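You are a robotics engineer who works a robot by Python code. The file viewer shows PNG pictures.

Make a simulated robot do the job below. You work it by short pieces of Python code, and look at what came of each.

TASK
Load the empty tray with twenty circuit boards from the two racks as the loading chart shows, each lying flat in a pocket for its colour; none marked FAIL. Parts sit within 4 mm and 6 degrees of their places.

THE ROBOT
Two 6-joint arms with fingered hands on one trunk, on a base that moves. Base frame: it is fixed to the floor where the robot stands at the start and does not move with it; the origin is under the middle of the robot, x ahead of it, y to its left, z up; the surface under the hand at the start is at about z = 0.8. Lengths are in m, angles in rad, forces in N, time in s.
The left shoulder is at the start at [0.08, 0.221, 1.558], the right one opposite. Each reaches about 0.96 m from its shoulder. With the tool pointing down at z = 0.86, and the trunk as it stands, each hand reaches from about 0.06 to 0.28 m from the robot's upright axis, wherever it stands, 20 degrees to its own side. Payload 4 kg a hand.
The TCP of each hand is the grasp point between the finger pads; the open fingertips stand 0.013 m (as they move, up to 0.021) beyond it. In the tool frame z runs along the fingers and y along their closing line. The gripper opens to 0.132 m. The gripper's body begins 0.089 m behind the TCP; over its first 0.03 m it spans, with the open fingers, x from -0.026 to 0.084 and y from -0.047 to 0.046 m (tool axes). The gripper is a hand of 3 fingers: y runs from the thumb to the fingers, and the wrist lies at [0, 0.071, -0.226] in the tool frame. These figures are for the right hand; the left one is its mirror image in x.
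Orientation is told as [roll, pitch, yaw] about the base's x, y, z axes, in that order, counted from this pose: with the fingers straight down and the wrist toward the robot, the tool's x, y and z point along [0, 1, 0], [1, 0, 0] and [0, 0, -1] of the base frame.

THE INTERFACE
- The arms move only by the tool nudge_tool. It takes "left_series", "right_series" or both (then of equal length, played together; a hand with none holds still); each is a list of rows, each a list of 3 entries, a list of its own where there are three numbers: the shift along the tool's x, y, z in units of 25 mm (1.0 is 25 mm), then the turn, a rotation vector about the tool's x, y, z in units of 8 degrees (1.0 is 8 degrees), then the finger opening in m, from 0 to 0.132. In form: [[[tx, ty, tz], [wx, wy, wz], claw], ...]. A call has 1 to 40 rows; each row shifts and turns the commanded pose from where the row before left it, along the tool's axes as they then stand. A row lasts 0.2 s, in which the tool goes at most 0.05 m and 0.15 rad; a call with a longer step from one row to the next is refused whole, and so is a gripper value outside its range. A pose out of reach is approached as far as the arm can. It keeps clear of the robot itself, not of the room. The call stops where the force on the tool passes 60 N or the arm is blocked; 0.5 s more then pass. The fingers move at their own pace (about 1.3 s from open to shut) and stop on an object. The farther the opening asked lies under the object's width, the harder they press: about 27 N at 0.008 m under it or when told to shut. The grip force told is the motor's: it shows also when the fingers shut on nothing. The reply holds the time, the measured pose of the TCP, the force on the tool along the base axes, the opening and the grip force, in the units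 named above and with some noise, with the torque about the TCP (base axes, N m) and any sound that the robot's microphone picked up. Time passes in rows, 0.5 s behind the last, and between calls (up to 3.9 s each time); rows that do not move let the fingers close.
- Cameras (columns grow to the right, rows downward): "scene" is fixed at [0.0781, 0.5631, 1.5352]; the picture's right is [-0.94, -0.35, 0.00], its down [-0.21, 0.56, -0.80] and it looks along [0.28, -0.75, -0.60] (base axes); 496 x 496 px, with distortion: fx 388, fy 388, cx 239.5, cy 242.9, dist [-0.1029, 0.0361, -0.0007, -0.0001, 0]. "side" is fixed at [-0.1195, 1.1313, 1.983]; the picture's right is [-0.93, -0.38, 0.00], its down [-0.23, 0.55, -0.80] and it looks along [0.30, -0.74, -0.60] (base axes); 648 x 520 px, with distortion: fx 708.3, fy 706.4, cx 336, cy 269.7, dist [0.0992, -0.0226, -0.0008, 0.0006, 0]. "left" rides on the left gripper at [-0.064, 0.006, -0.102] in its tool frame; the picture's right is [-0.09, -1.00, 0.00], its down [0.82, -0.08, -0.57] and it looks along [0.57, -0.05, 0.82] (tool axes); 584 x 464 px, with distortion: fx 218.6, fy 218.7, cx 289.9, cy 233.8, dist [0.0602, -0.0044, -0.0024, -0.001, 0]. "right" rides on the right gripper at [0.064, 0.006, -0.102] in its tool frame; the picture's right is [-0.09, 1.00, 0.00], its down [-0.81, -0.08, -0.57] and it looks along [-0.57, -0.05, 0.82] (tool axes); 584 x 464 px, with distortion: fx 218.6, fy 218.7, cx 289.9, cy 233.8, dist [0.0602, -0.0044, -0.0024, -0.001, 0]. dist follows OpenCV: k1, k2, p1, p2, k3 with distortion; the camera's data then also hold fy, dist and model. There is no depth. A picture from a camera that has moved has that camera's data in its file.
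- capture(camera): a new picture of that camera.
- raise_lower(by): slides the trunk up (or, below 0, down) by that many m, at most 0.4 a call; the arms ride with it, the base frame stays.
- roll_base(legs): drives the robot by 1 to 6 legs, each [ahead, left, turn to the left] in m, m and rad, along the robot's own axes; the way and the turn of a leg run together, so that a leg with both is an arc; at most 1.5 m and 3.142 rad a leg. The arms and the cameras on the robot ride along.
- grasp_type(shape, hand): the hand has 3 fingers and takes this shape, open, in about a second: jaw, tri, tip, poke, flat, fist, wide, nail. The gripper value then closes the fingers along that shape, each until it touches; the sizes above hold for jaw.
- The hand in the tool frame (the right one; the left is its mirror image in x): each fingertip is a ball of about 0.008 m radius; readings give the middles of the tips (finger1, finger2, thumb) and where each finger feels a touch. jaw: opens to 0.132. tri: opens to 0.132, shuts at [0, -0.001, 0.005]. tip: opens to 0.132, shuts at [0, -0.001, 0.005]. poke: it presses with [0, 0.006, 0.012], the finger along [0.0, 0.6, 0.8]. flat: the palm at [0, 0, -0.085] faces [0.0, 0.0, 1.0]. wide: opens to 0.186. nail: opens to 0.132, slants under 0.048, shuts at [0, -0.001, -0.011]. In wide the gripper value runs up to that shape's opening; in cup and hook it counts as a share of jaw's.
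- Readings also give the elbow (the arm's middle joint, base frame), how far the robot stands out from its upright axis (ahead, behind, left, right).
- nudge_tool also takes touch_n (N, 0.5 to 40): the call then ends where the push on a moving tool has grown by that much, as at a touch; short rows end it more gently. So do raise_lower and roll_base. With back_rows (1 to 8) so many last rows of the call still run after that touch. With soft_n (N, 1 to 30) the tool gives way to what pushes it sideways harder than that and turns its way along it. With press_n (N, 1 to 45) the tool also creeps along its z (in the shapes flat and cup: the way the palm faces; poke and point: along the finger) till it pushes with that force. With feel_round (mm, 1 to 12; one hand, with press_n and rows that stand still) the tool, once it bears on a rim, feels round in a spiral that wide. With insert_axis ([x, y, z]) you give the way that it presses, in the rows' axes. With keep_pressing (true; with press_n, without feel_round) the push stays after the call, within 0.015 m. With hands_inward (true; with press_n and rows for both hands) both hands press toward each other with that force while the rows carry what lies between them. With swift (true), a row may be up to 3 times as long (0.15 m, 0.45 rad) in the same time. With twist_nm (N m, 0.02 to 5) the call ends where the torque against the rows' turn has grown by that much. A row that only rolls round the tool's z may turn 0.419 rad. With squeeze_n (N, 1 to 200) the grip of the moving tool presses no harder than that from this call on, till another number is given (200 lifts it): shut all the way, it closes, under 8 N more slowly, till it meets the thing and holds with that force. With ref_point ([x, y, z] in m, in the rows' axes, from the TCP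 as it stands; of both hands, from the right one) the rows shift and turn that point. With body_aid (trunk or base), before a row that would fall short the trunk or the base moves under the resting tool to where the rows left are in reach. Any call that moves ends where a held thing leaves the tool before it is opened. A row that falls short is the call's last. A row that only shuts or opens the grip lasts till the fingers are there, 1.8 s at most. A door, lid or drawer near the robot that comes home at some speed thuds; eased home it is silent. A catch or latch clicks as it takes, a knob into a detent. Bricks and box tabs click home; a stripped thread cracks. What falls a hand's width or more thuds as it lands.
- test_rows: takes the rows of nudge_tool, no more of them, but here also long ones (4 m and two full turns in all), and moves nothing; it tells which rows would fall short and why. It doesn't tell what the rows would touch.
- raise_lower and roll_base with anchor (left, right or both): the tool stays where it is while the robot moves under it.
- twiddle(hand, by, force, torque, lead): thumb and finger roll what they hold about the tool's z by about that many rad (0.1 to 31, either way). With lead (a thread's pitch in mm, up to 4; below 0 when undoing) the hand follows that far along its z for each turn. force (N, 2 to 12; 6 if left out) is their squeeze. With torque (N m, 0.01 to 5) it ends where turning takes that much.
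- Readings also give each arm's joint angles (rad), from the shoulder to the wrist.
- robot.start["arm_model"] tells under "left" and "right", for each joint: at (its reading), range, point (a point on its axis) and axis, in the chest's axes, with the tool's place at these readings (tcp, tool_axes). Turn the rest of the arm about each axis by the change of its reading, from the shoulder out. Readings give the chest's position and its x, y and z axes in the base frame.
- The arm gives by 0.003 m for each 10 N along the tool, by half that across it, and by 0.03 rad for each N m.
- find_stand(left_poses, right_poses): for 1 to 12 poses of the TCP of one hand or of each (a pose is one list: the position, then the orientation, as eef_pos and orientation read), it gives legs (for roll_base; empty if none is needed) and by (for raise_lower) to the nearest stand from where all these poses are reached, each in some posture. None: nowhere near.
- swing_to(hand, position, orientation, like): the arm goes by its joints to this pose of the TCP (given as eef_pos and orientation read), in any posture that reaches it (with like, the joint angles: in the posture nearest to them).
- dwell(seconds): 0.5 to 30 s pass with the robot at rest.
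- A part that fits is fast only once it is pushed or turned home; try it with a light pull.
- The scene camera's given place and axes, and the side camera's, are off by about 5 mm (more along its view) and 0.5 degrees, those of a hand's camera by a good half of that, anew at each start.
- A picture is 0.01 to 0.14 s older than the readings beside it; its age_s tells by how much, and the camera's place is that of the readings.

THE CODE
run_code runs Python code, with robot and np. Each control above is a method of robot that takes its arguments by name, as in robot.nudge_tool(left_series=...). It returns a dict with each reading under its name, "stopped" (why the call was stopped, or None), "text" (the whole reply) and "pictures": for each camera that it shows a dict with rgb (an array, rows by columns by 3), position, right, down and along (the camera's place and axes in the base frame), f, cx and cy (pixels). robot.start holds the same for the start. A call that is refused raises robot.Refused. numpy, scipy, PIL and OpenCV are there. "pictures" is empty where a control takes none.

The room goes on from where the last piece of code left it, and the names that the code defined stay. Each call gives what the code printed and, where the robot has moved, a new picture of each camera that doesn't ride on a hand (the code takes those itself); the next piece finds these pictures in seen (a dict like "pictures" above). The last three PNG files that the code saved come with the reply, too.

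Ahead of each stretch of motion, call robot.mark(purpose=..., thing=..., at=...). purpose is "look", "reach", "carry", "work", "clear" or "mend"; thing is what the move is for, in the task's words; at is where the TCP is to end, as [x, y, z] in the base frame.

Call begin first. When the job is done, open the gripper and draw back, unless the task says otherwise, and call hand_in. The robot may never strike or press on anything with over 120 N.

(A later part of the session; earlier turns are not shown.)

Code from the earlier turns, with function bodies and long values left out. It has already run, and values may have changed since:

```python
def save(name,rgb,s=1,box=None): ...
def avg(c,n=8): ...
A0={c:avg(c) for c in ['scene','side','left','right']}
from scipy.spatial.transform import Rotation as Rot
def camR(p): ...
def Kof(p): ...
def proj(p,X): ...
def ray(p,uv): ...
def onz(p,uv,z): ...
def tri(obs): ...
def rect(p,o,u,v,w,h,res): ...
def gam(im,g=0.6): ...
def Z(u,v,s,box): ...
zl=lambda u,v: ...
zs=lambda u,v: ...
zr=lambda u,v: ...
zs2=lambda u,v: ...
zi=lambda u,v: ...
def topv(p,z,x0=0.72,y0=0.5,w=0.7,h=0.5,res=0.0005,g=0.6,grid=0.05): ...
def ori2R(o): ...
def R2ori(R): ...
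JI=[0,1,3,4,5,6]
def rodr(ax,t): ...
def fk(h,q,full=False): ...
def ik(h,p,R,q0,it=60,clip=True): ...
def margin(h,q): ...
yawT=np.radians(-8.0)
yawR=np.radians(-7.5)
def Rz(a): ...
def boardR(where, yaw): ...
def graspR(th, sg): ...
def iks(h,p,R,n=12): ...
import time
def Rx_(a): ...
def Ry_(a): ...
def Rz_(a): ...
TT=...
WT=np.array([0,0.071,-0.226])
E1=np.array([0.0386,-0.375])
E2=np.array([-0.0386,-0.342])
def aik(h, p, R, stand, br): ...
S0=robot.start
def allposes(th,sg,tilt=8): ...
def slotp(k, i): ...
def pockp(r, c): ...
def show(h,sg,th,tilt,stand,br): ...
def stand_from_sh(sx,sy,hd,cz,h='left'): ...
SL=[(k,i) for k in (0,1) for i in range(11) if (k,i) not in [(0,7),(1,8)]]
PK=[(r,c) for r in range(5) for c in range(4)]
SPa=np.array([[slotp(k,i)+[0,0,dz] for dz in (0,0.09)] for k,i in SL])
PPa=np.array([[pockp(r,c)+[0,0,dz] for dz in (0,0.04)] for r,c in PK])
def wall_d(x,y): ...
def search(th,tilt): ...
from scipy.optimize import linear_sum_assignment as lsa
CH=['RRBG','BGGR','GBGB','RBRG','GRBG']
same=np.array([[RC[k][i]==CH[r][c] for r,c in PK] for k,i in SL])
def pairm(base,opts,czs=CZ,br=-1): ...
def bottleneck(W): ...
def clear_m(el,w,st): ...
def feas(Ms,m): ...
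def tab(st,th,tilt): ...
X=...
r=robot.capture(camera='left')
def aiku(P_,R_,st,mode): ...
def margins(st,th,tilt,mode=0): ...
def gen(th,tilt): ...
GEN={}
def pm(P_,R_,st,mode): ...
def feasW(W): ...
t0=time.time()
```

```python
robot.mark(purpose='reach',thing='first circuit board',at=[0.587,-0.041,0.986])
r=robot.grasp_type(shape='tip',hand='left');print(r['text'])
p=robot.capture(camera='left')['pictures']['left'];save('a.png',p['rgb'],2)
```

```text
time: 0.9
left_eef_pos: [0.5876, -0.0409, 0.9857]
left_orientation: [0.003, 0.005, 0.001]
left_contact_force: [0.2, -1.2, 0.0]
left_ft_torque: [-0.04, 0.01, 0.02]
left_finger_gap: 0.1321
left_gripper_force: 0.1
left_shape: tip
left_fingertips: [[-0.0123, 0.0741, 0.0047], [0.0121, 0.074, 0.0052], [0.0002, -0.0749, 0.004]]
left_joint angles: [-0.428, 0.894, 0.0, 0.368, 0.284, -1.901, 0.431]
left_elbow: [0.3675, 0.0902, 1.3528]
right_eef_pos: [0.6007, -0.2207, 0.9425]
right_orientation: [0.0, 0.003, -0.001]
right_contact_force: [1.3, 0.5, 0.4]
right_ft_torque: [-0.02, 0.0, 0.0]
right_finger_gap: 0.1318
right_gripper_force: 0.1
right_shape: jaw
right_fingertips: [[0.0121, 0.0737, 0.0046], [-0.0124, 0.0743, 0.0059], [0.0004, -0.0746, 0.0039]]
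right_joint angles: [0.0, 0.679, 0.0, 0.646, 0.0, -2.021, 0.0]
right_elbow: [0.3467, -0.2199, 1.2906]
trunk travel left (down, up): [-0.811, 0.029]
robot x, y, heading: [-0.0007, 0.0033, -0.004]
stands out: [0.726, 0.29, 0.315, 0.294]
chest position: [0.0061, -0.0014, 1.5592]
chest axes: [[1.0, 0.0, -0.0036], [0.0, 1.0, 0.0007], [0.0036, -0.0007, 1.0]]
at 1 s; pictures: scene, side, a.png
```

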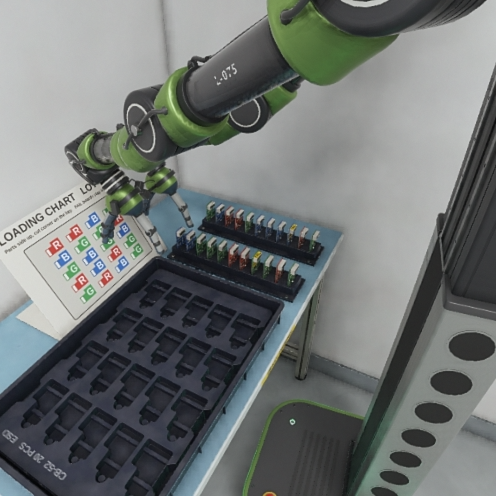

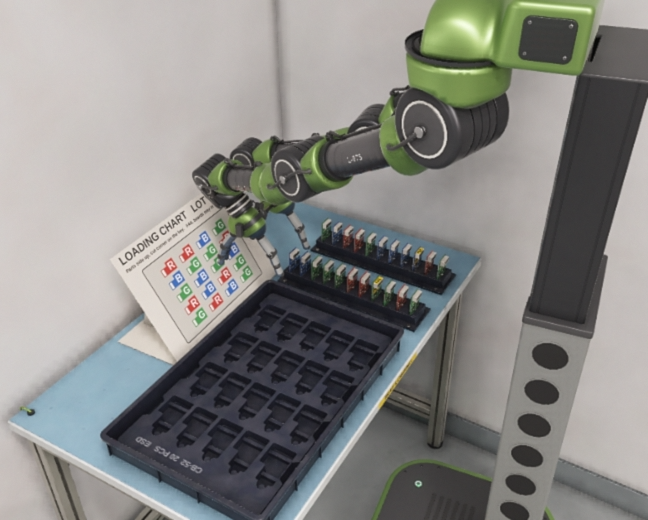

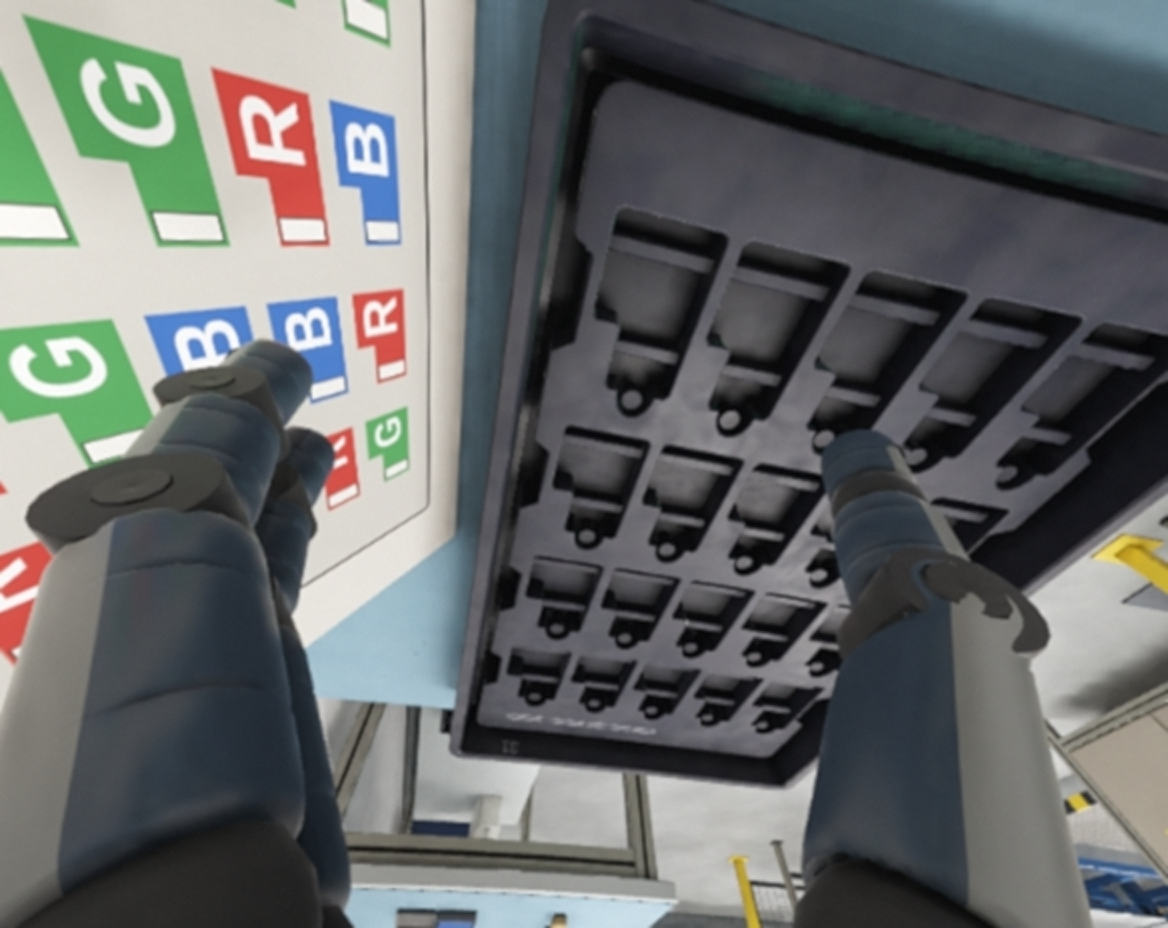

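```python
TH,TILT=54,8
ST=[(-0.1,-0.135,0,1.52),(-0.1,-0.135,0,1.39),(0.0,-0.09,0,1.39)]
for st in ST: tab(st,TH,TILT)
Ms=[margins(st,TH,TILT) for st in ST]
W=np.array([np.minimum(a[:,None],b[None,:]) for a,b in Ms])
cost=np.where(same,np.exp(-W.max(0)/0.06),1e6);r_,c_=lsa(cost)
PLAN=sorted([(int(W[:,i,j].argmax()),SL[i],PK[j],CH[PK[j][0]][PK[j][1]],round(W[:,i,j].max(),2)) for i,j in zip(r_,c_)],key=lambda t:(t[0],t[1][0],-t[1][1]))
for x in PLAN: print(x)
```

```text
(-0.1, -0.135, 0, 1.52) 54 8
  rack 0  0.15  0.25  0.24  0.22  0.19  0.15  0.11   nan  0.10 -0.05 -0.31
  rack 1 -2.75 -2.49 -2.25 -1.56 -0.04  0.00 -0.06 -0.14   nan -0.30 -0.37
[[-3.45 -1.63 -0.36  0.22]
 [-2.26 -0.43  0.39  0.17]
 [-1.23  0.31  0.43  0.17]
 [-0.37  0.56  0.48  0.22]
 [ 0.2   0.56  0.38  0.14]]
(-0.1, -0.135, 0, 1.39) 54 8
  rack 0  0.44  0.41  0.39  0.38  0.41  0.48  0.41   nan  0.29  0.25  0.22
  rack 1  0.21  0.29  0.34  0.38  0.42  0.44  0.47  0.42   nan  0.24  0.14
[[-1.4   0.25  0.16 -0.07]
 [-0.1   0.36  0.14 -0.08]
 [ 0.39  0.36  0.16 -0.07]
 [ 0.39  0.39  0.21 -0.03]
 [ 0.27  0.3   0.29  0.05]]
(0.0, -0.09, 0, 1.39) 54 8
  rack 0  0.31  0.32  0.35  0.37  0.37  0.40  0.38   nan  0.13 -0.02 -0.14
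  rack 1  0.28  0.34  0.40  0.41  0.40  0.31  0.22  0.13   nan -0.02 -0.09
[[ 0.47  0.25  0.04 -0.21]
 [ 0.45  0.28  0.07 -0.2 ]
 [ 0.34  0.33  0.14 -0.17]
 [ 0.23  0.31  0.09 -0.11]
 [ 0.11  0.19 -0.18  0.02]]
(0, (0, 5), (1, 3), 'R', np.float64(0.15))
(0, (0, 4), (4, 3), 'G', np.float64(0.14))
(0, (0, 3), (3, 3), 'G', np.float64(0.22))
(0, (0, 2), (0, 3), 'G', np.float64(0.22))
(0, (0, 1), (2, 3), 'B', np.float64(0.17))
(1, (0, 10), (2, 2), 'G', np.float64(0.16))
(1, (0, 9), (0, 1), 'R', np.float64(0.25))
(1, (0, 8), (4, 0), 'G', np.float64(0.27))
(1, (0, 6), (3, 0), 'R', np.float64(0.39))
(1, (0, 0), (3, 1), 'B', np.float64(0.39))
(1, (1, 10), (1, 2), 'G', np.float64(0.14))
(1, (1, 9), (3, 2), 'R', np.float64(0.21))
(1, (1, 7), (0, 2), 'B', np.float64(0.16))
(1, (1, 6), (2, 1), 'B', np.float64(0.36))
(1, (1, 5), (4, 2), 'B', np.float64(0.29))
(1, (1, 4), (2, 0), 'G', np.float64(0.39))
(1, (1, 2), (4, 1), 'R', np.float64(0.3))
(2, (1, 3), (0, 0), 'R', np.float64(0.41))
(2, (1, 1), (1, 0), 'B', np.float64(0.34))
(2, (1, 0), (1, 1), 'G', np.float64(0.28))
at 1 s; pictures: none, as the robot has not moved
```

```python
from scipy.interpolate import CubicSpline, PchipInterpolator
RD=r
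def pose(h='left',rd=None):
    rd=rd or RD; return np.array(rd[h+'_eef_pos']),ori2R(rd[h+'_orientation'])
def joints(h='left'): return np.array(RD[h+'_joint angles'])[JI]
def stand(): 
    x,y,hd=RD['robot x, y, heading'];c=RD['chest position']; o=Rz_(hd)@[0.0065,0,0]; return (c[0]-o[0],c[1]-o[1],hd+0.004,c[2]-0.005)
def afk(h,q,st):
    sg=1 if h=='left' else -1;H=Rz_(st[2]);sh=np.array([st[0],st[1],st[3]])+H@np.array([0.0805,0.221*sg,0])
    A=H@Rz_(q[0]*sg);B=A@Ry_(-q[1]);el=sh+B@[E1[0],0,E1[1]];C=B@Ry_(-q[2]);w=el+C@[E2[0],0,E2[1]]
    R=C@Rz_(q[3]*sg)@Ry_(-q[4])@Rz_(q[5]*sg)@TT
    return w-R@WT,R,el,w
print(afk('left',joints(),stand())[0]-pose()[0],Rot.from_matrix(afk('left',joints(),stand())[1]@pose()[1].T).as_rotvec())
print(afk('right',joints('right'),stand())[0]-pose('right')[0],Rot.from_matrix(afk('right',joints('right'),stand())[1]@pose('right')[1].T).as_rotvec())
def rv(R): return Rot.from_matrix(R).as_rotvec()
def ex(v): return Rot.from_rotvec(v).as_matrix()
def torows(p0,R0_,poses,claws):
    rows=[]
    if np.isscalar(claws): claws=[claws]*len(poses)
    for (p,R),c in zip(poses,claws):
        rows.append([(R0_.T@(p-p0)/0.025).tolist(),(rv(R0_.T@R)/np.radians(8)).tolist(),float(c)]);p0,R0_=p,R
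    return rows
def resample(dense,n=None,vmax=0.046,wmax=0.138,ease=(2,2)):
    P_=np.array([d[0] for d in dense]);Rs=[d[1] for d in dense]
    ds=np.array([max(np.linalg.norm(P_[i+1]-P_[i])/vmax,np.linalg.norm(rv(Rs[i].T@Rs[i+1]))/wmax,1e-9) for i in range(len(dense)-1)])
    s=np.r_[0,np.cumsum(ds)]
    def prof(n):
        k=np.arange(n);return np.minimum(1,np.minimum((k+1)/(ease[0]+1),(n-k)/(ease[1]+1)))
    if n is None:
        n=1
        while prof(n).sum()<s[-1]: n+=1
    w=prof(n);t=np.cumsum(w)/w.sum()*s[-1];out=[]
    for x in t:
        i=min(np.searchsorted(s,x,'right')-1,len(ds)-1);f=np.clip((x-s[i])/ds[i],0,1)
        out.append((P_[i]*(1-f)+P_[i+1]*f,Rs[i]@ex(f*rv(Rs[i].T@Rs[i+1]))))
    return out
def fixends(dense,start,end=None):
    dp0=start[0]-dense[0][0];dr0=rv(start[1]@dense[0][1].T)
    dp1,dr1=(dp0,dr0) if end is None else (end[0]-dense[-1][0],rv(end[1]@dense[-1][1].T))
    n=len(dense)-1
    return [(d[0]+dp0*(1-i/n)+dp1*i/n,ex(dr0*(1-i/n)+dr1*i/n)@d[1]) for i,d in enumerate(dense)]
st=stand();qr=joints('right')
wp=np.array([[qr[1],qr[1]+qr[2],-2.0],[0.25,1.68,-2.0+0.06],[-0.35,1.72,-1.92],[-0.85,1.25,-1.7],[-0.85,0.35,-0.9]])
cs=PchipInterpolator(np.arange(5),wp);Q=[np.array([0,a,b-a,0,c,0]) for a,b,c in cs(np.linspace(0,4,200))]
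dR=fixends([afk('right',q,st)[:2] for q in Q],pose('right'))
PR=resample(dR);print(len(PR));print(np.array([p for p,_ in PR]))
tgt=(slotp(0,10)+np.array([-0.02,0,0.07])+[0.1,0.135,0.169],boardR('rack',yawR)@graspR(np.radians(TH),-1))
q1=aiku(tgt[0],tgt[1],st,0)[0];q0=joints();print(q0,q1)
dL=fixends([afk('left',q0+(q1-q0)*t,st)[:2] for t in np.linspace(0,1,200)],pose(),tgt)
PL=resample(dL);print(len(PL));print(np.array([p for p,_ in PL]))
```

```text
[-0.005 -0.001 -0.003] [-0.002 -0.006 -0.002]
[-0.003 -0.002 -0.003] [-0.    -0.005  0.001]
23
[[ 0.608 -0.221  0.945]
 [ 0.62  -0.221  0.953]
 [ 0.626 -0.221  0.965]
 [ 0.599 -0.221  0.971]
 [ 0.554 -0.221  0.962]
 [ 0.508 -0.221  0.958]
 [ 0.463 -0.221  0.958]
 [ 0.417 -0.221  0.964]
 [ 0.373 -0.221  0.974]
 [ 0.328 -0.221  0.976]
 [ 0.282 -0.221  0.971]
 [ 0.238 -0.221  0.961]
 [ 0.194 -0.221  0.948]
 [ 0.153 -0.221  0.928]
 [ 0.119 -0.221  0.898]
 [ 0.09  -0.221  0.863]
 [ 0.06  -0.221  0.829]
 [ 0.027 -0.221  0.797]
 [-0.009 -0.221  0.769]
 [-0.048 -0.221  0.745]
 [-0.09  -0.221  0.727]
 [-0.119 -0.221  0.717]
 [-0.134 -0.221  0.713]]
[-0.428  0.894  0.368  0.284 -1.901  0.431] [-1.452 -0.494  2.315 -0.613 -0.875  2.682]
19
[[ 0.587 -0.044  0.979]
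 [ 0.584 -0.05   0.966]
 [ 0.578 -0.06   0.951]
 [ 0.569 -0.069  0.94 ]
 [ 0.557 -0.078  0.934]
 [ 0.543 -0.085  0.931]
 [ 0.525 -0.092  0.932]
 [ 0.505 -0.097  0.937]
 [ 0.482 -0.1    0.944]
 [ 0.458 -0.101  0.955]
 [ 0.434 -0.1    0.968]
 [ 0.409 -0.098  0.983]
 [ 0.384 -0.095  1.   ]
 [ 0.361 -0.09   1.02 ]
 [ 0.338 -0.086  1.041]
 [ 0.316 -0.081  1.065]
 [ 0.295 -0.075  1.092]
 [ 0.282 -0.072  1.11 ]
 [ 0.276 -0.07   1.12 ]]
at 1 s; pictures: none, as the robot has not moved
```

```python
wp=np.array([[qr[1],qr[1]+qr[2],-2.0],[0.25,1.76,-1.98],[-0.35,1.83,-1.96],[-0.85,1.33,-1.75],[-0.85,0.35,-0.9]])
cs=PchipInterpolator(np.arange(5),wp);Q=[np.array([0,a,b-a,0,c,0]) for a,b,c in cs(np.linspace(0,4,200))]
dR=fixends([afk('right',q,st)[:2] for q in Q],pose('right'))
PR=resample(dR);n=len(PR)
p0=pose()[0];dL2=[(p0+(tgt[0]-p0)*t,d[1]) for t,d in zip(np.linspace(0,1,200),dL)]
PL=resample(dL2,n)
print(np.c_[np.array([p for p,_ in PR]),np.array([aiku(p,R,st,0)[0] for p,R in PL])])
rowsL=torows(*pose(),PL,np.maximum(0.05,np.linspace(0.132,0.0,n)));rowsR=torows(*pose('right'),PR,0.03)
t=robot.test_rows(left_series=rowsL,right_series=rowsR);print(t['text'])
```

```text
[[ 0.609 -0.221  0.947 -0.437  0.842  0.491  0.277 -1.954  0.478]
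 [ 0.623 -0.221  0.959 -0.465  0.732  0.719  0.261 -2.024  0.567]
 [ 0.632 -0.221  0.978 -0.509  0.624  0.936  0.228 -2.064  0.676]
 [ 0.618 -0.221  0.996 -0.554  0.538  1.101  0.188 -2.074  0.775]
 [ 0.573 -0.221  0.996 -0.601  0.464  1.237  0.144 -2.066  0.867]
 [ 0.528 -0.221  0.994 -0.649  0.395  1.354  0.099 -2.044  0.958]
 [ 0.482 -0.221  0.996 -0.698  0.332  1.457  0.053 -2.011  1.047]
 [ 0.438 -0.221  1.003 -0.748  0.271  1.549  0.007 -1.968  1.137]
 [ 0.393 -0.221  1.013 -0.798  0.213  1.632 -0.038 -1.917  1.228]
 [ 0.349 -0.221  1.017 -0.849  0.156  1.707 -0.082 -1.86   1.321]
 [ 0.304 -0.221  1.011 -0.899  0.102  1.775 -0.124 -1.797  1.416]
 [ 0.26  -0.221  1.    -0.95   0.05   1.838 -0.165 -1.73   1.513]
 [ 0.218 -0.221  0.983 -1.    -0.002  1.896 -0.204 -1.66   1.611]
 [ 0.178 -0.221  0.962 -1.049 -0.052  1.951 -0.243 -1.588  1.71 ]
 [ 0.144 -0.221  0.932 -1.098 -0.101  2.003 -0.28  -1.513  1.81 ]
 [ 0.117 -0.221  0.896 -1.146 -0.15   2.051 -0.317 -1.438  1.912]
 [ 0.089 -0.221  0.86  -1.193 -0.199  2.097 -0.354 -1.361  2.015]
 [ 0.059 -0.221  0.826 -1.239 -0.248  2.141 -0.392 -1.283  2.119]
 [ 0.026 -0.221  0.795 -1.285 -0.296  2.182 -0.43  -1.204  2.225]
 [-0.01  -0.221  0.768 -1.329 -0.345  2.22  -0.471 -1.124  2.333]
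 [-0.049 -0.221  0.745 -1.372 -0.395  2.255 -0.514 -1.043  2.445]
 [-0.09  -0.221  0.726 -1.413 -0.444  2.287 -0.56  -0.96   2.56 ]
 [-0.119 -0.221  0.717 -1.439 -0.478  2.306 -0.594 -0.904  2.64 ]
 [-0.134 -0.221  0.713 -1.452 -0.494  2.315 -0.613 -0.875  2.682]]
left hand would fall short: row 2, 3, 4, 5, 6, 7, 8, 9, 10, 11, 12, 13, 14, 15, 16, 17, 18, 19, 20, 21, 22, 23, 24 (row 2: joint 5 at its end (1 is at the shoulder); short by 0.003 m and 0.017 rad; another posture of the arm reaches the last pose; with body_aid the robot looks for a place from which the rows are in reach)
left fingertips at the last pose, as now bent (base frame): [[0.291, 0.004, 1.127], [0.278, 0.005, 1.107], [0.264, -0.143, 1.118]]
right fingertips at the last pose, as now bent (base frame): [[-0.061, -0.209, 0.717], [-0.061, -0.233, 0.717], [-0.209, -0.221, 0.699]]
at 1 s; pictures: scene, side
```

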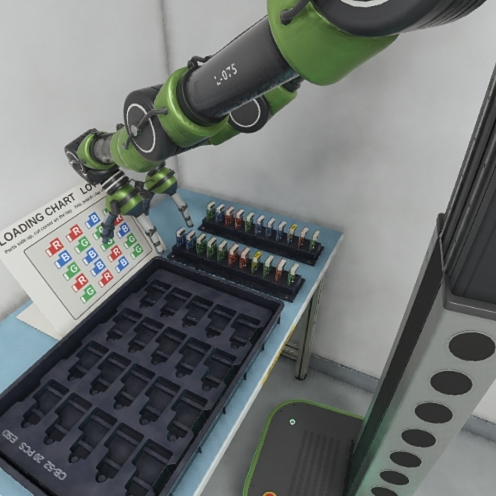

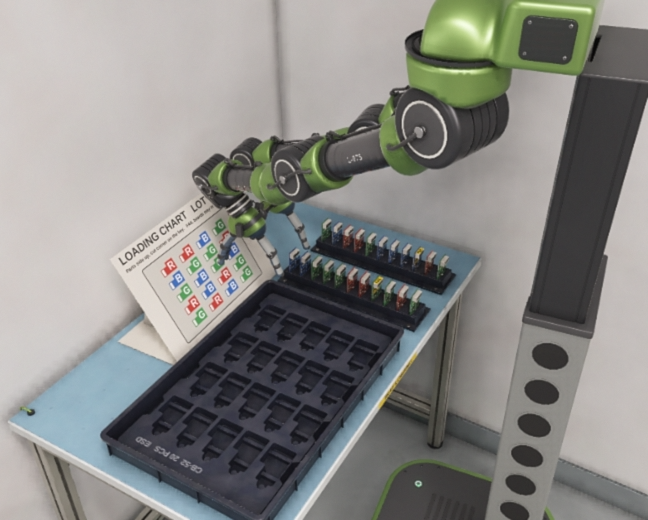

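```python
Q2=np.array([aiku(p,R,st,0)[0] for p,R in dL2]);tt=np.linspace(0,1,200)[:,None]
Q2[:,3:]=(q0+(q1-q0)*tt)[:,3:]
dL3=fixends([afk('left',q,st)[:2] for q in Q2],pose(),tgt)
PL=resample(dL3,n)
print(np.c_[np.array([p for p,_ in PL]),np.array([aiku(p,R,st,0)[0] for p,R in PL])])
rowsL=torows(*pose(),PL,np.maximum(0.05,np.linspace(0.132,0.0,n)))
t=robot.test_rows(left_series=rowsL,right_series=rowsR);print(t['text'])
```

```text
[[ 0.594 -0.044  0.983 -0.425  0.973  0.215  0.273 -1.803  0.404]
 [ 0.605 -0.05   0.98  -0.431  0.903  0.357  0.269 -1.806  0.42 ]
 [ 0.617 -0.059  0.978 -0.445  0.812  0.544  0.256 -1.796  0.456]
 [ 0.624 -0.067  0.98  -0.467  0.732  0.704  0.237 -1.775  0.507]
 [ 0.627 -0.075  0.986 -0.494  0.659  0.848  0.212 -1.747  0.57 ]
 [ 0.626 -0.083  0.993 -0.526  0.591  0.98   0.183 -1.715  0.643]
 [ 0.62  -0.09   1.002 -0.562  0.526  1.102  0.151 -1.68   0.724]
 [ 0.611 -0.097  1.011 -0.602  0.462  1.216  0.116 -1.641  0.813]
 [ 0.598 -0.103  1.022 -0.646  0.399  1.323  0.078 -1.6    0.909]
 [ 0.582 -0.108  1.032 -0.693  0.337  1.423  0.037 -1.557  1.012]
 [ 0.563 -0.111  1.042 -0.743  0.275  1.517 -0.006 -1.512  1.121]
 [ 0.541 -0.113  1.052 -0.796  0.213  1.606 -0.052 -1.465  1.236]
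 [ 0.518 -0.114  1.061 -0.851  0.151  1.688 -0.099 -1.416  1.355]
 [ 0.493 -0.114  1.069 -0.908  0.09   1.766 -0.148 -1.366  1.478]
 [ 0.468 -0.112  1.077 -0.966  0.029  1.839 -0.197 -1.315  1.604]
 [ 0.443 -0.11   1.084 -1.025 -0.031  1.908 -0.248 -1.263  1.732]
 [ 0.418 -0.107  1.091 -1.084 -0.092  1.974 -0.298 -1.211  1.861]
 [ 0.393 -0.103  1.098 -1.144 -0.152  2.037 -0.349 -1.158  1.992]
 [ 0.369 -0.098  1.104 -1.204 -0.214  2.098 -0.4   -1.104  2.123]
 [ 0.345 -0.093  1.11  -1.264 -0.278  2.157 -0.451 -1.05   2.256]
 [ 0.322 -0.087  1.114 -1.326 -0.345  2.213 -0.503 -0.994  2.392]
 [ 0.298 -0.079  1.118 -1.388 -0.417  2.266 -0.557 -0.936  2.534]
 [ 0.283 -0.074  1.12  -1.431 -0.468  2.299 -0.594 -0.896  2.631]
 [ 0.276 -0.07   1.12  -1.452 -0.494  2.315 -0.613 -0.875  2.682]]
every row is in reach
left fingertips at the last pose, as now bent (base frame): [[0.292, 0.003, 1.127], [0.278, 0.005, 1.108], [0.264, -0.143, 1.118]]
right fingertips at the last pose, as now bent (base frame): [[-0.061, -0.209, 0.717], [-0.061, -0.233, 0.717], [-0.209, -0.221, 0.699]]
at 1 s; pictures: scene, side
```

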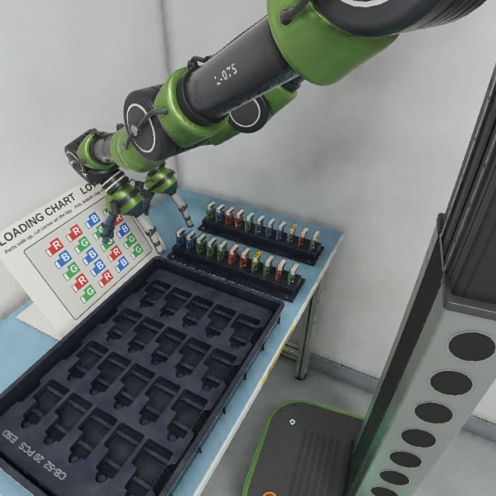

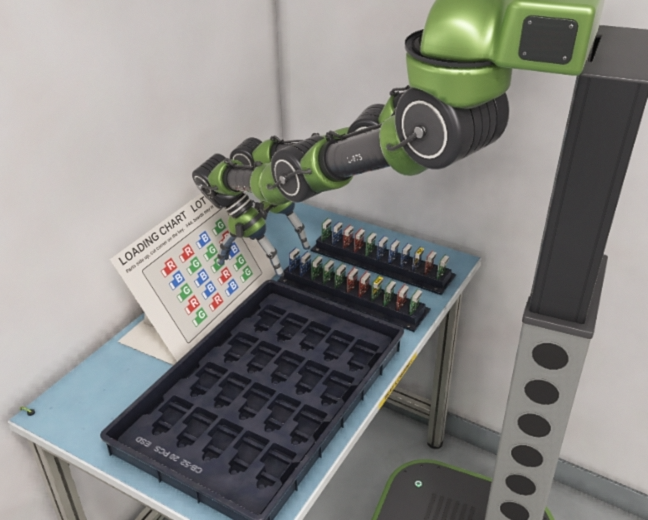

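```python
ts=np.linspace(0,1,200);ys=PchipInterpolator([0,0.06,0.3,1],[p0[1],p0[1]+0.02,-0.015,tgt[0][1]])(ts)
dL4=[(np.array([min(d[0][0],p0[0]+0.008*0+0.0)*0.5+0.5*d[0][0],y,d[0][2]]),d[1]) for d,y in zip(dL3,ys)]
PL=resample(dL4,n)
def hpts(p,R,h): 
    s=-1 if h=='left' else 1
    return p+np.array([[0,0,0],[0.064*s,0.006,-0.102],[0,0,-0.13],[0,0.071,-0.226]])@R.T
print([round(np.min(np.linalg.norm(hpts(*a,'left')[:,None]-hpts(*b,'right')[None],axis=-1)),3) for a,b in zip(PL,PR)])
rowsL=torows(*pose(),PL,np.maximum(0.05,np.linspace(0.132,0.0,n)))
t=robot.test_rows(left_series=rowsL,right_series=rowsR);print(t['text'])
VIEWS=[dict(pic=A0['left'],rd={k:v for k,v in S0.items() if k not in('pictures','arm_model')},tag='start')]
def snap(tag,n=3):
    p=avg('left',n);VIEWS.append(dict(pic=p,rd={k:v for k,v in RD.items() if k!='pictures'},tag=tag));return p
if t['text'].startswith('every'):
    robot.mark(purpose='reach',thing='first circuit board in the near rack',at=tgt[0].round(3).tolist())
    RD=robot.nudge_tool(left_series=rowsL,right_series=rowsR);print(RD['text'])
    p=snap('m1');save('a.png',p['rgb'],2)
```

```text
[np.float64(0.067), np.float64(0.066), np.float64(0.068), np.float64(0.073), np.float64(0.089), np.float64(0.116), np.float64(0.148), np.float64(0.181), np.float64(0.21), np.float64(0.229), np.float64(0.243), np.float64(0.254), np.float64(0.265), np.float64(0.269), np.float64(0.269), np.float64(0.264), np.float64(0.265), np.float64(0.276), np.float64(0.295), np.float64(0.32), np.float64(0.346), np.float64(0.373), np.float64(0.389), np.float64(0.398)]
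every row is in reach
left fingertips at the last pose, as now bent (base frame): [[0.292, 0.004, 1.127], [0.278, 0.005, 1.107], [0.264, -0.143, 1.118]]
right fingertips at the last pose, as now bent (base frame): [[-0.061, -0.209, 0.717], [-0.061, -0.233, 0.717], [-0.209, -0.221, 0.699]]
time: 7.5
left_eef_pos: [0.2699, -0.0701, 1.1192]
left_orientation: [-0.946, 0.002, 1.437]
left_contact_force: [-0.2, -0.2, 0.3]
left_ft_torque: [-0.05, 0.03, -0.01]
left_finger_gap: 0.0487
left_gripper_force: 0.0
left_shape: tip
left_fingertips: [[-0.0123, 0.0329, 0.0052], [0.0123, 0.0329, 0.0044], [0.0004, -0.0338, 0.0043]]
left_joint angles: [-1.475, -0.496, 0.0, 2.295, -0.646, -0.867, 2.721]
left_elbow: [0.0678, 0.3647, 1.2085]
right_eef_pos: [-0.136, -0.2212, 0.712]
right_orientation: [0.004, -0.127, 0.0]
right_contact_force: [0.0, -0.5, 0.1]
right_ft_torque: [0.0, -0.01, 0.01]
right_finger_gap: 0.0292
right_gripper_force: 0.1
right_shape: jaw
right_fingertips: [[0.0114, 0.0227, 0.0052], [-0.0121, 0.0235, 0.0054], [-0.0001, -0.0247, 0.0033]]
right_joint angles: [-0.005, -0.836, 0.0, 1.178, 0.007, -0.913, -0.003]
right_elbow: [-0.1697, -0.2228, 1.2784]
left joints allow a turn about the tool's z of: [1.571, -0.175]
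right joints allow a turn about the tool's z of: [2.618, -0.524]
trunk travel left (down, up): [-0.811, 0.029]
robot x, y, heading: [-0.0007, 0.0033, -0.004]
stands out: [0.3, 0.29, 0.43, 0.293]
chest position: [-0.001, 0.0001, 1.5593]
chest axes: [[1.0, 0.0, 0.0005], [0.0, 1.0, 0.0001], [-0.0005, -0.0001, 1.0]]
at 8 s; pictures: scene, side, a.png
```

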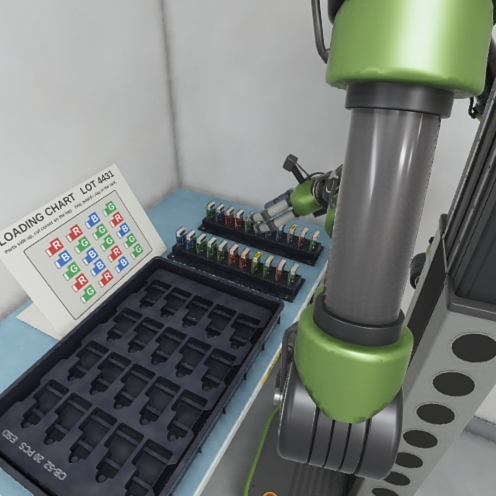

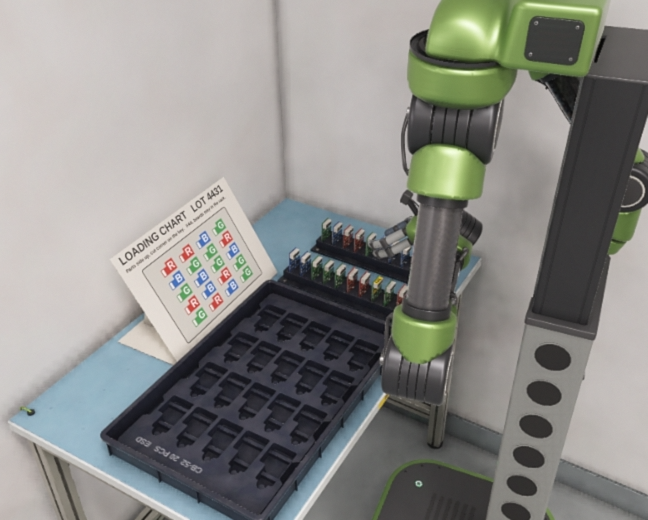

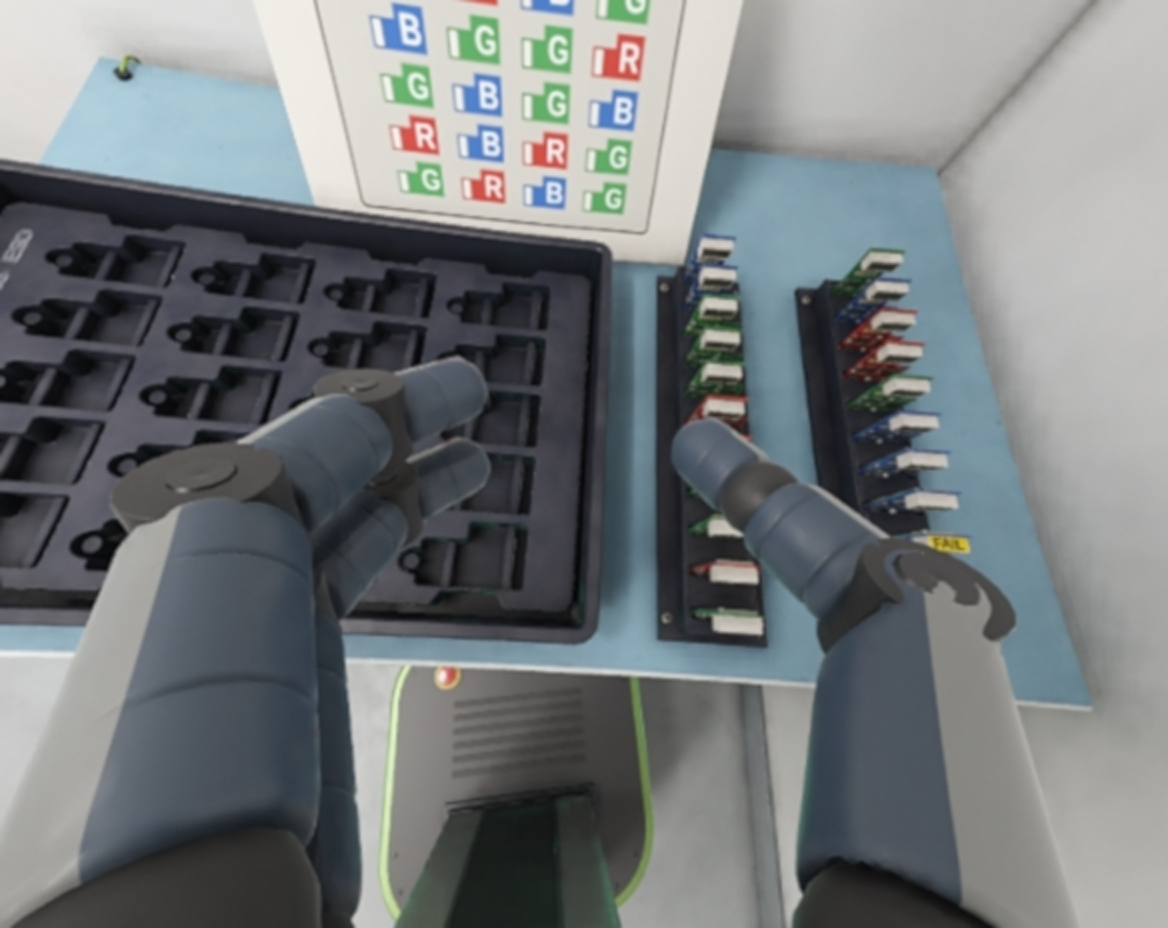

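```python
GAM=np.radians(14.8)
def graspR(th,sg,g=None):
    g=GAM if g is None else g
    z=-np.array([0,np.cos(th),np.sin(th)]);y=np.array([sg,0,0.]);return np.c_[np.cross(y,z),y,z]@Rz_(-g)
print('pinch axis in board frame',graspR(1,-1)@[-np.sin(GAM),np.cos(GAM),0])
for g in (14.8,-14.8):
    GAM=np.radians(g);print('gamma',g)
    for mode in (0,1,2):
        best=[]
        for x in np.arange(-0.2,0.11,0.05):
            for y in np.arange(-0.14,0.3,0.05):
                for cz in np.arange(1.3,1.58,0.04):
                    a,b=margins((x,y,0,cz),56,7,mode);best.append((min((a>0.12).sum(),(b>0.12).sum()),(a>0.12).sum(),(b>0.12).sum(),x,y,cz))
        best.sort(reverse=True);print(mode,np.array(best[:3]).round(2).tolist())
p=VIEWS[-1]['pic'];save('a.png',gam(p['rgb'],0.8),6,(320,110,500,330));save('b.png',gam(p['rgb'],0.8),5,(100,150,440,330))
```

```text
pinch axis in board frame [-1. -0.  0.]
gamma 14.8
0 [[8.0, 9.0, 8.0, -0.0, -0.14, 1.38], [7.0, 10.0, 7.0, -0.05, -0.14, 1.38], [7.0, 7.0, 9.0, -0.05, -0.14, 1.42]]
1 [[3.0, 7.0, 3.0, 0.1, 0.16, 1.38], [3.0, 6.0, 3.0, 0.1, 0.11, 1.46], [3.0, 5.0, 3.0, 0.1, 0.16, 1.42]]
2 [[6.0, 6.0, 9.0, -0.2, -0.14, 1.46], [6.0, 6.0, 8.0, -0.2, -0.14, 1.42], [5.0, 5.0, 10.0, -0.15, -0.14, 1.46]]
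gamma -14.8
0 [[18.0, 20.0, 18.0, -0.1, -0.14, 1.38], [18.0, 18.0, 18.0, -0.1, -0.09, 1.42], [17.0, 20.0, 17.0, -0.05, -0.14, 1.42]]
1 [[1.0, 6.0, 1.0, 0.1, 0.11, 1.5], [1.0, 5.0, 1.0, 0.1, 0.21, 1.38], [1.0, 5.0, 1.0, 0.1, 0.16, 1.46]]
2 [[6.0, 6.0, 11.0, -0.2, -0.14, 1.42], [5.0, 5.0, 13.0, -0.15, -0.14, 1.46], [5.0, 5.0, 13.0, -0.2, -0.14, 1.38]]
at 8 s; pictures: a.png, b.png
```

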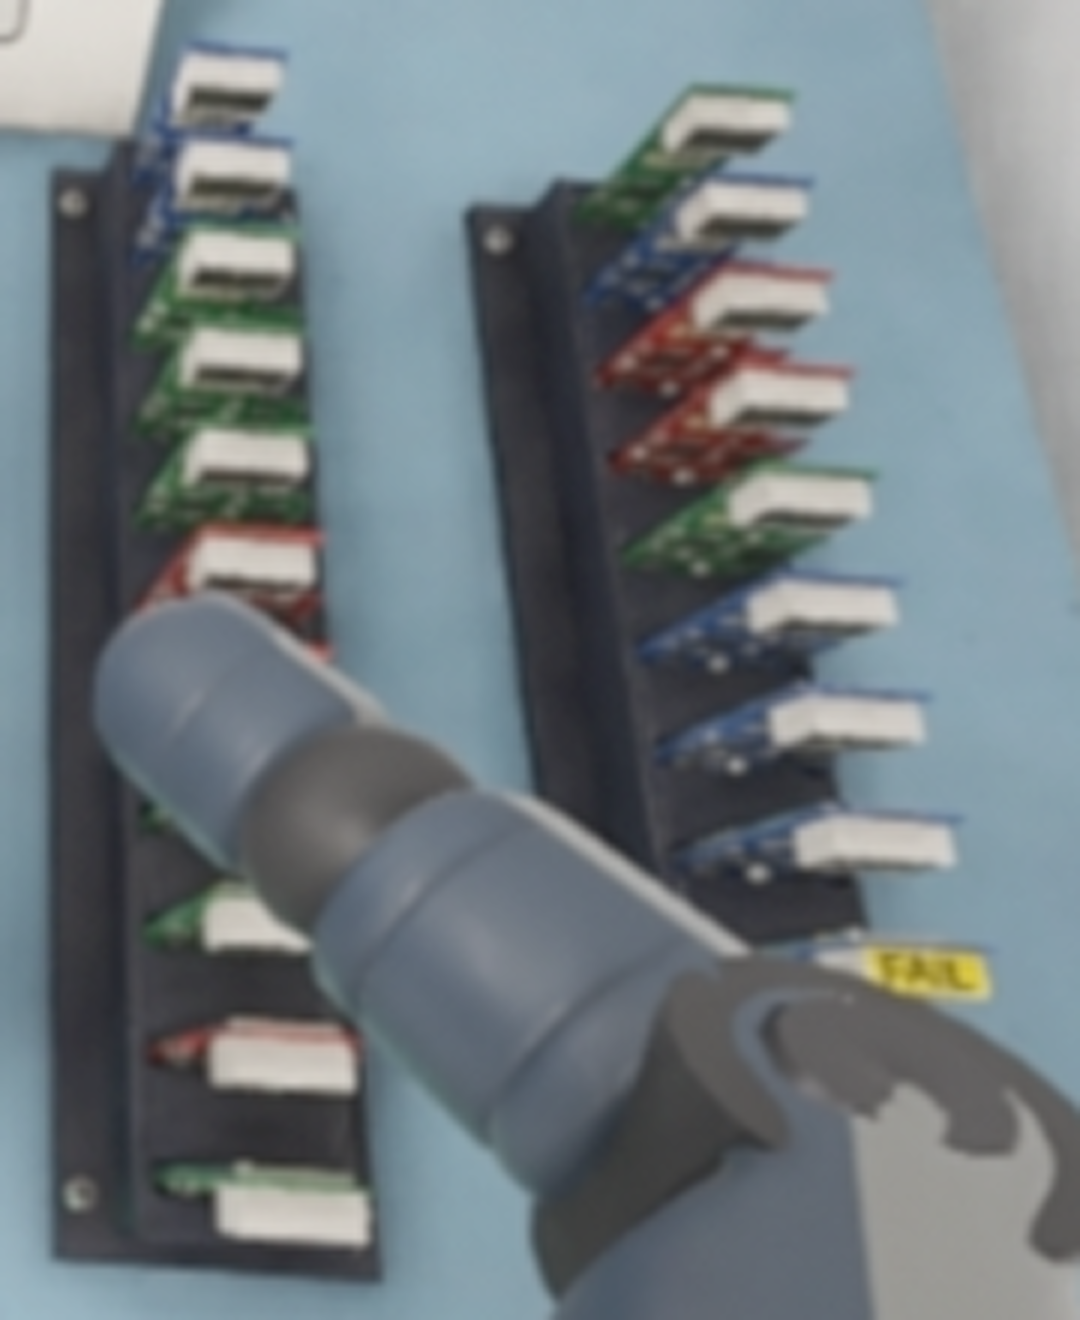

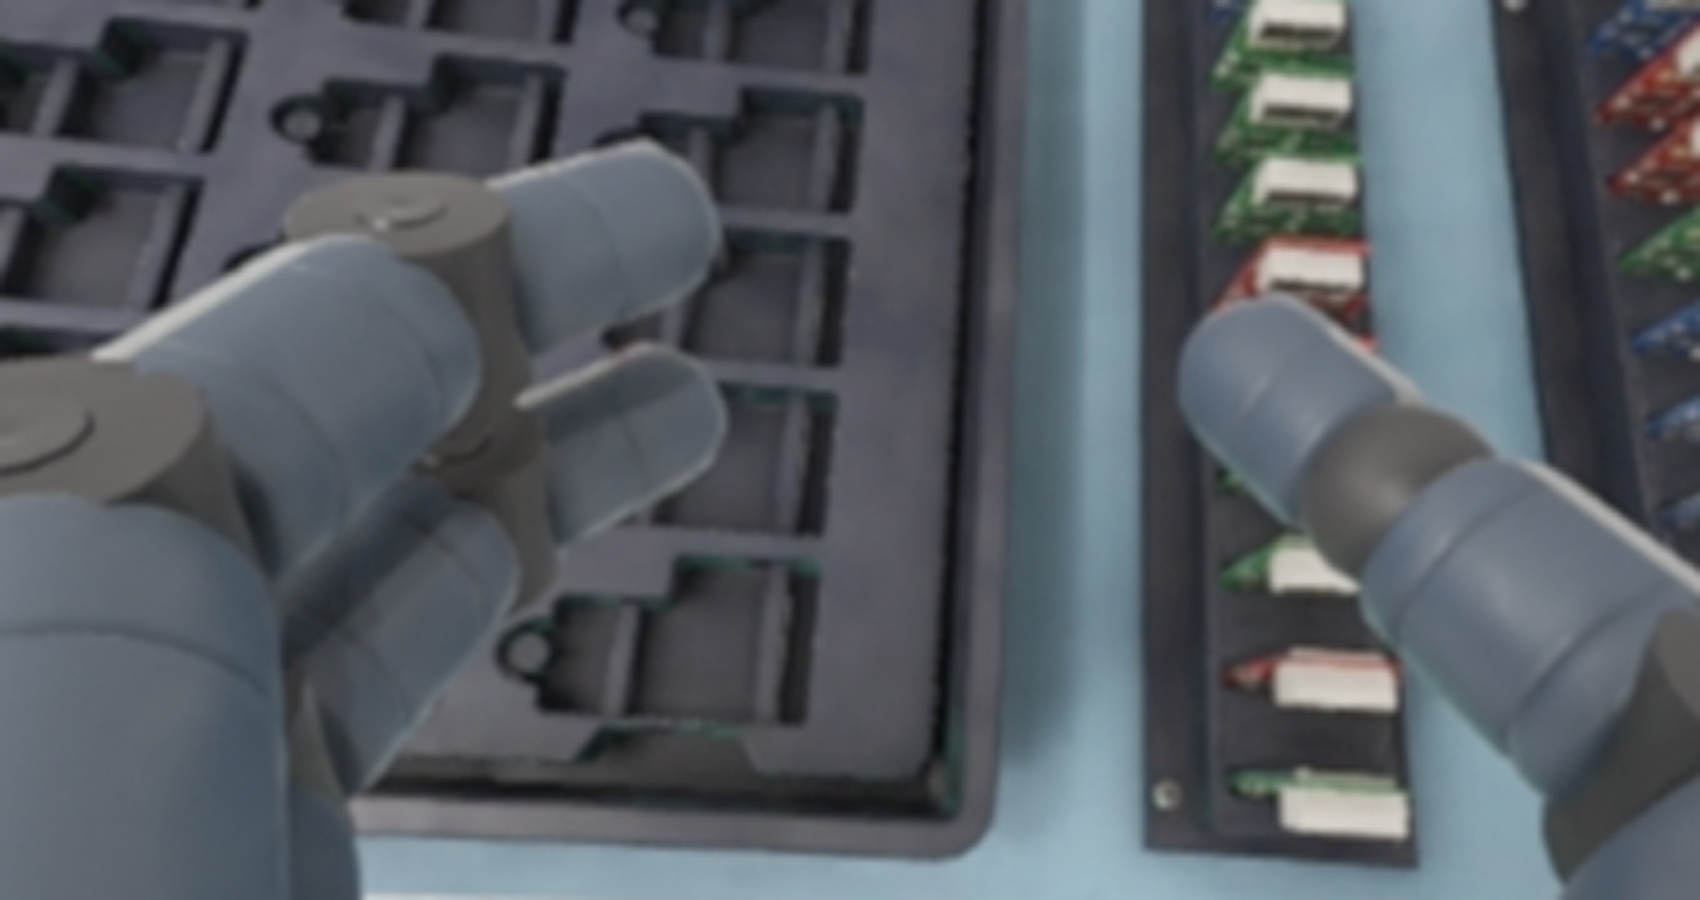

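```python
GAM=np.radians(-14.8)
for th,tilt in [(60,10),(62,10),(62,20)]:
    best=[]
    for x in np.arange(-0.2,0.05,0.02):
        for y in np.arange(-0.14,0.1,0.02):
            for cz in np.arange(1.28,1.52,0.02):
                a,b=margins((x,y,0,cz),th,tilt,0);bs=np.sort(b);best.append((min(a.min(),bs[0]),min(a.min(),bs[1]),min(a.min(),bs[2]),x,y,cz))
    best=np.array(best);print(th,tilt)
    for k in range(3): print(best[np.argsort(-best[:,k])[:2]].round(2).tolist())
tab((-0.1,-0.1,0,1.38),62,10);tab((-0.1,-0.1,0,1.38),62,20)
```

```text
60 10
[[0.08, 0.09, 0.1, -0.06, -0.1, 1.38], [0.08, 0.08, 0.09, -0.08, -0.12, 1.34]]
[[-0.81, 0.15, 0.15, -0.1, -0.12, 1.38], [-0.85, 0.14, 0.15, -0.1, -0.14, 1.36]]
[[-1.53, -0.21, 0.18, -0.12, -0.14, 1.38], [-0.8, 0.02, 0.18, -0.06, -0.14, 1.42]]
62 10
[[0.09, 0.1, 0.1, -0.06, -0.12, 1.36], [0.09, 0.11, 0.13, -0.06, -0.12, 1.38]]
[[-0.68, 0.15, 0.15, -0.1, -0.14, 1.36], [-0.65, 0.14, 0.14, -0.1, -0.12, 1.38]]
[[-0.77, 0.08, 0.2, -0.08, -0.14, 1.4], [-1.36, -0.03, 0.18, -0.12, -0.14, 1.38]]
62 20
[[0.15, 0.15, 0.15, -0.08, -0.14, 1.38], [0.13, 0.13, 0.14, -0.08, -0.14, 1.36]]
[[-0.41, 0.18, 0.18, -0.1, -0.14, 1.4], [-0.6, 0.16, 0.16, -0.12, -0.14, 1.38]]
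[[-0.41, 0.18, 0.18, -0.1, -0.14, 1.4], [-0.6, 0.16, 0.16, -0.12, -0.14, 1.38]]
(-0.1, -0.1, 0, 1.38) 62 10
  rack 0  0.40  0.37  0.34  0.33  0.36  0.44  0.47   nan  0.36  0.32  0.29
  rack 1  0.01  0.28  0.35  0.41  0.41  0.41  0.45  0.42   nan  0.34  0.31
[[-0.39  0.49  0.34  0.13]
 [ 0.38  0.46  0.33  0.1 ]
 [ 0.43  0.47  0.34  0.1 ]
 [ 0.32  0.38  0.38  0.11]
 [ 0.21  0.29  0.25  0.16]]
(-0.1, -0.1, 0, 1.38) 62 20
  rack 0  0.40  0.37  0.34  0.33  0.36  0.44  0.47   nan  0.36  0.32  0.29
  rack 1  0.01  0.28  0.35  0.41  0.41  0.41  0.45  0.42   nan  0.34  0.31
[[0.2  0.54 0.32 0.09]
 [0.58 0.43 0.32 0.07]
 [0.48 0.47 0.33 0.06]
 [0.38 0.44 0.38 0.06]
 [0.28 0.36 0.18 0.07]]
at 8 s; pictures: none, as the robot has not moved
```

```python
robot.mark(purpose='reach',thing='first circuit board in the near rack',at=[0.19,-0.205,0.95])
RD=robot.roll_base(legs=[[-0.079,-0.137,0.0]]);print(RD['text'])
p=snap('m2');save('a.png',p['rgb'],2)
if RD['stopped'] is None and RD['left_eef_pos'][2]>1.11:
    RD=robot.raise_lower(by=-0.168);print(RD['text'])
    p=snap('m3');save('b.png',p['rgb'],2)
```

```text
time: 9.4
left_eef_pos: [0.189, -0.2043, 1.121]
left_orientation: [-0.948, 0.0, 1.437]
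left_contact_force: [-0.5, -0.1, -1.2]
left_ft_torque: [0.0, 0.01, 0.03]
left_finger_gap: 0.0487
left_gripper_force: 0.1
left_shape: tip
left_fingertips: [[-0.0123, 0.0329, 0.0052], [0.0123, 0.0329, 0.0044], [0.0004, -0.0338, 0.0043]]
left_joint angles: [-1.475, -0.496, 0.0, 2.295, -0.646, -0.867, 2.721]
left_elbow: [-0.0125, 0.2328, 1.2091]
right_eef_pos: [-0.217, -0.3559, 0.7122]
right_orientation: [0.001, -0.125, 0.003]
right_contact_force: [0.0, 0.8, -0.1]
right_ft_torque: [0.0, 0.03, 0.02]
right_finger_gap: 0.0292
right_gripper_force: 0.0
right_shape: jaw
right_fingertips: [[0.0114, 0.0227, 0.0052], [-0.0121, 0.0235, 0.0054], [-0.0001, -0.0247, 0.0033]]
right_joint angles: [0.002, -0.836, 0.0, 1.182, -0.003, -0.918, 0.0]
right_elbow: [-0.2534, -0.3534, 1.2819]
trunk travel left (down, up): [-0.811, 0.029]
robot x, y, heading: [-0.0808, -0.1344, -0.002]
stands out: [0.299, 0.29, 0.428, 0.295]
chest position: [-0.0829, -0.1358, 1.5588]
chest axes: [[1.0, -0.0003, 0.0015], [0.0003, 1.0, 0.0017], [-0.0015, -0.0017, 1.0]]
time: 12.0
left_eef_pos: [0.1906, -0.2039, 0.9519]
left_orientation: [-0.946, 0.002, 1.437]
left_contact_force: [0.1, 0.0, 0.1]
left_ft_torque: [-0.03, -0.02, -0.04]
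left_finger_gap: 0.0487
left_gripper_force: 0.0
left_shape: tip
left_fingertips: [[-0.0123, 0.0329, 0.0052], [0.0123, 0.0329, 0.0044], [0.0004, -0.0338, 0.0043]]
left_joint angles: [-1.475, -0.496, 0.0, 2.295, -0.646, -0.867, 2.721]
left_elbow: [-0.0142, 0.2299, 1.0421]
right_eef_pos: [-0.2147, -0.3541, 0.5443]
right_orientation: [-0.002, -0.124, 0.002]
right_contact_force: [0.4, 0.1, -0.2]
right_ft_torque: [-0.03, 0.03, 0.0]
right_finger_gap: 0.0292
right_gripper_force: 0.1
right_shape: jaw
right_fingertips: [[0.0114, 0.0227, 0.0052], [-0.0121, 0.0235, 0.0054], [-0.0001, -0.0247, 0.0033]]
right_joint angles: [0.003, -0.84, 0.0, 1.185, -0.003, -0.922, -0.002]
right_elbow: [-0.2542, -0.3547, 1.1129]
trunk travel left (down, up): [-0.643, 0.197]
robot x, y, heading: [-0.0807, -0.1342, -0.002]
stands out: [0.3, 0.29, 0.43, 0.293]
chest position: [-0.0809, -0.1337, 1.3914]
chest axes: [[1.0, -0.0002, 0.0006], [0.0002, 1.0, 0.0], [-0.0006, 0.0, 1.0]]
at 12 s; pictures: scene, side, a.png, b.png
```

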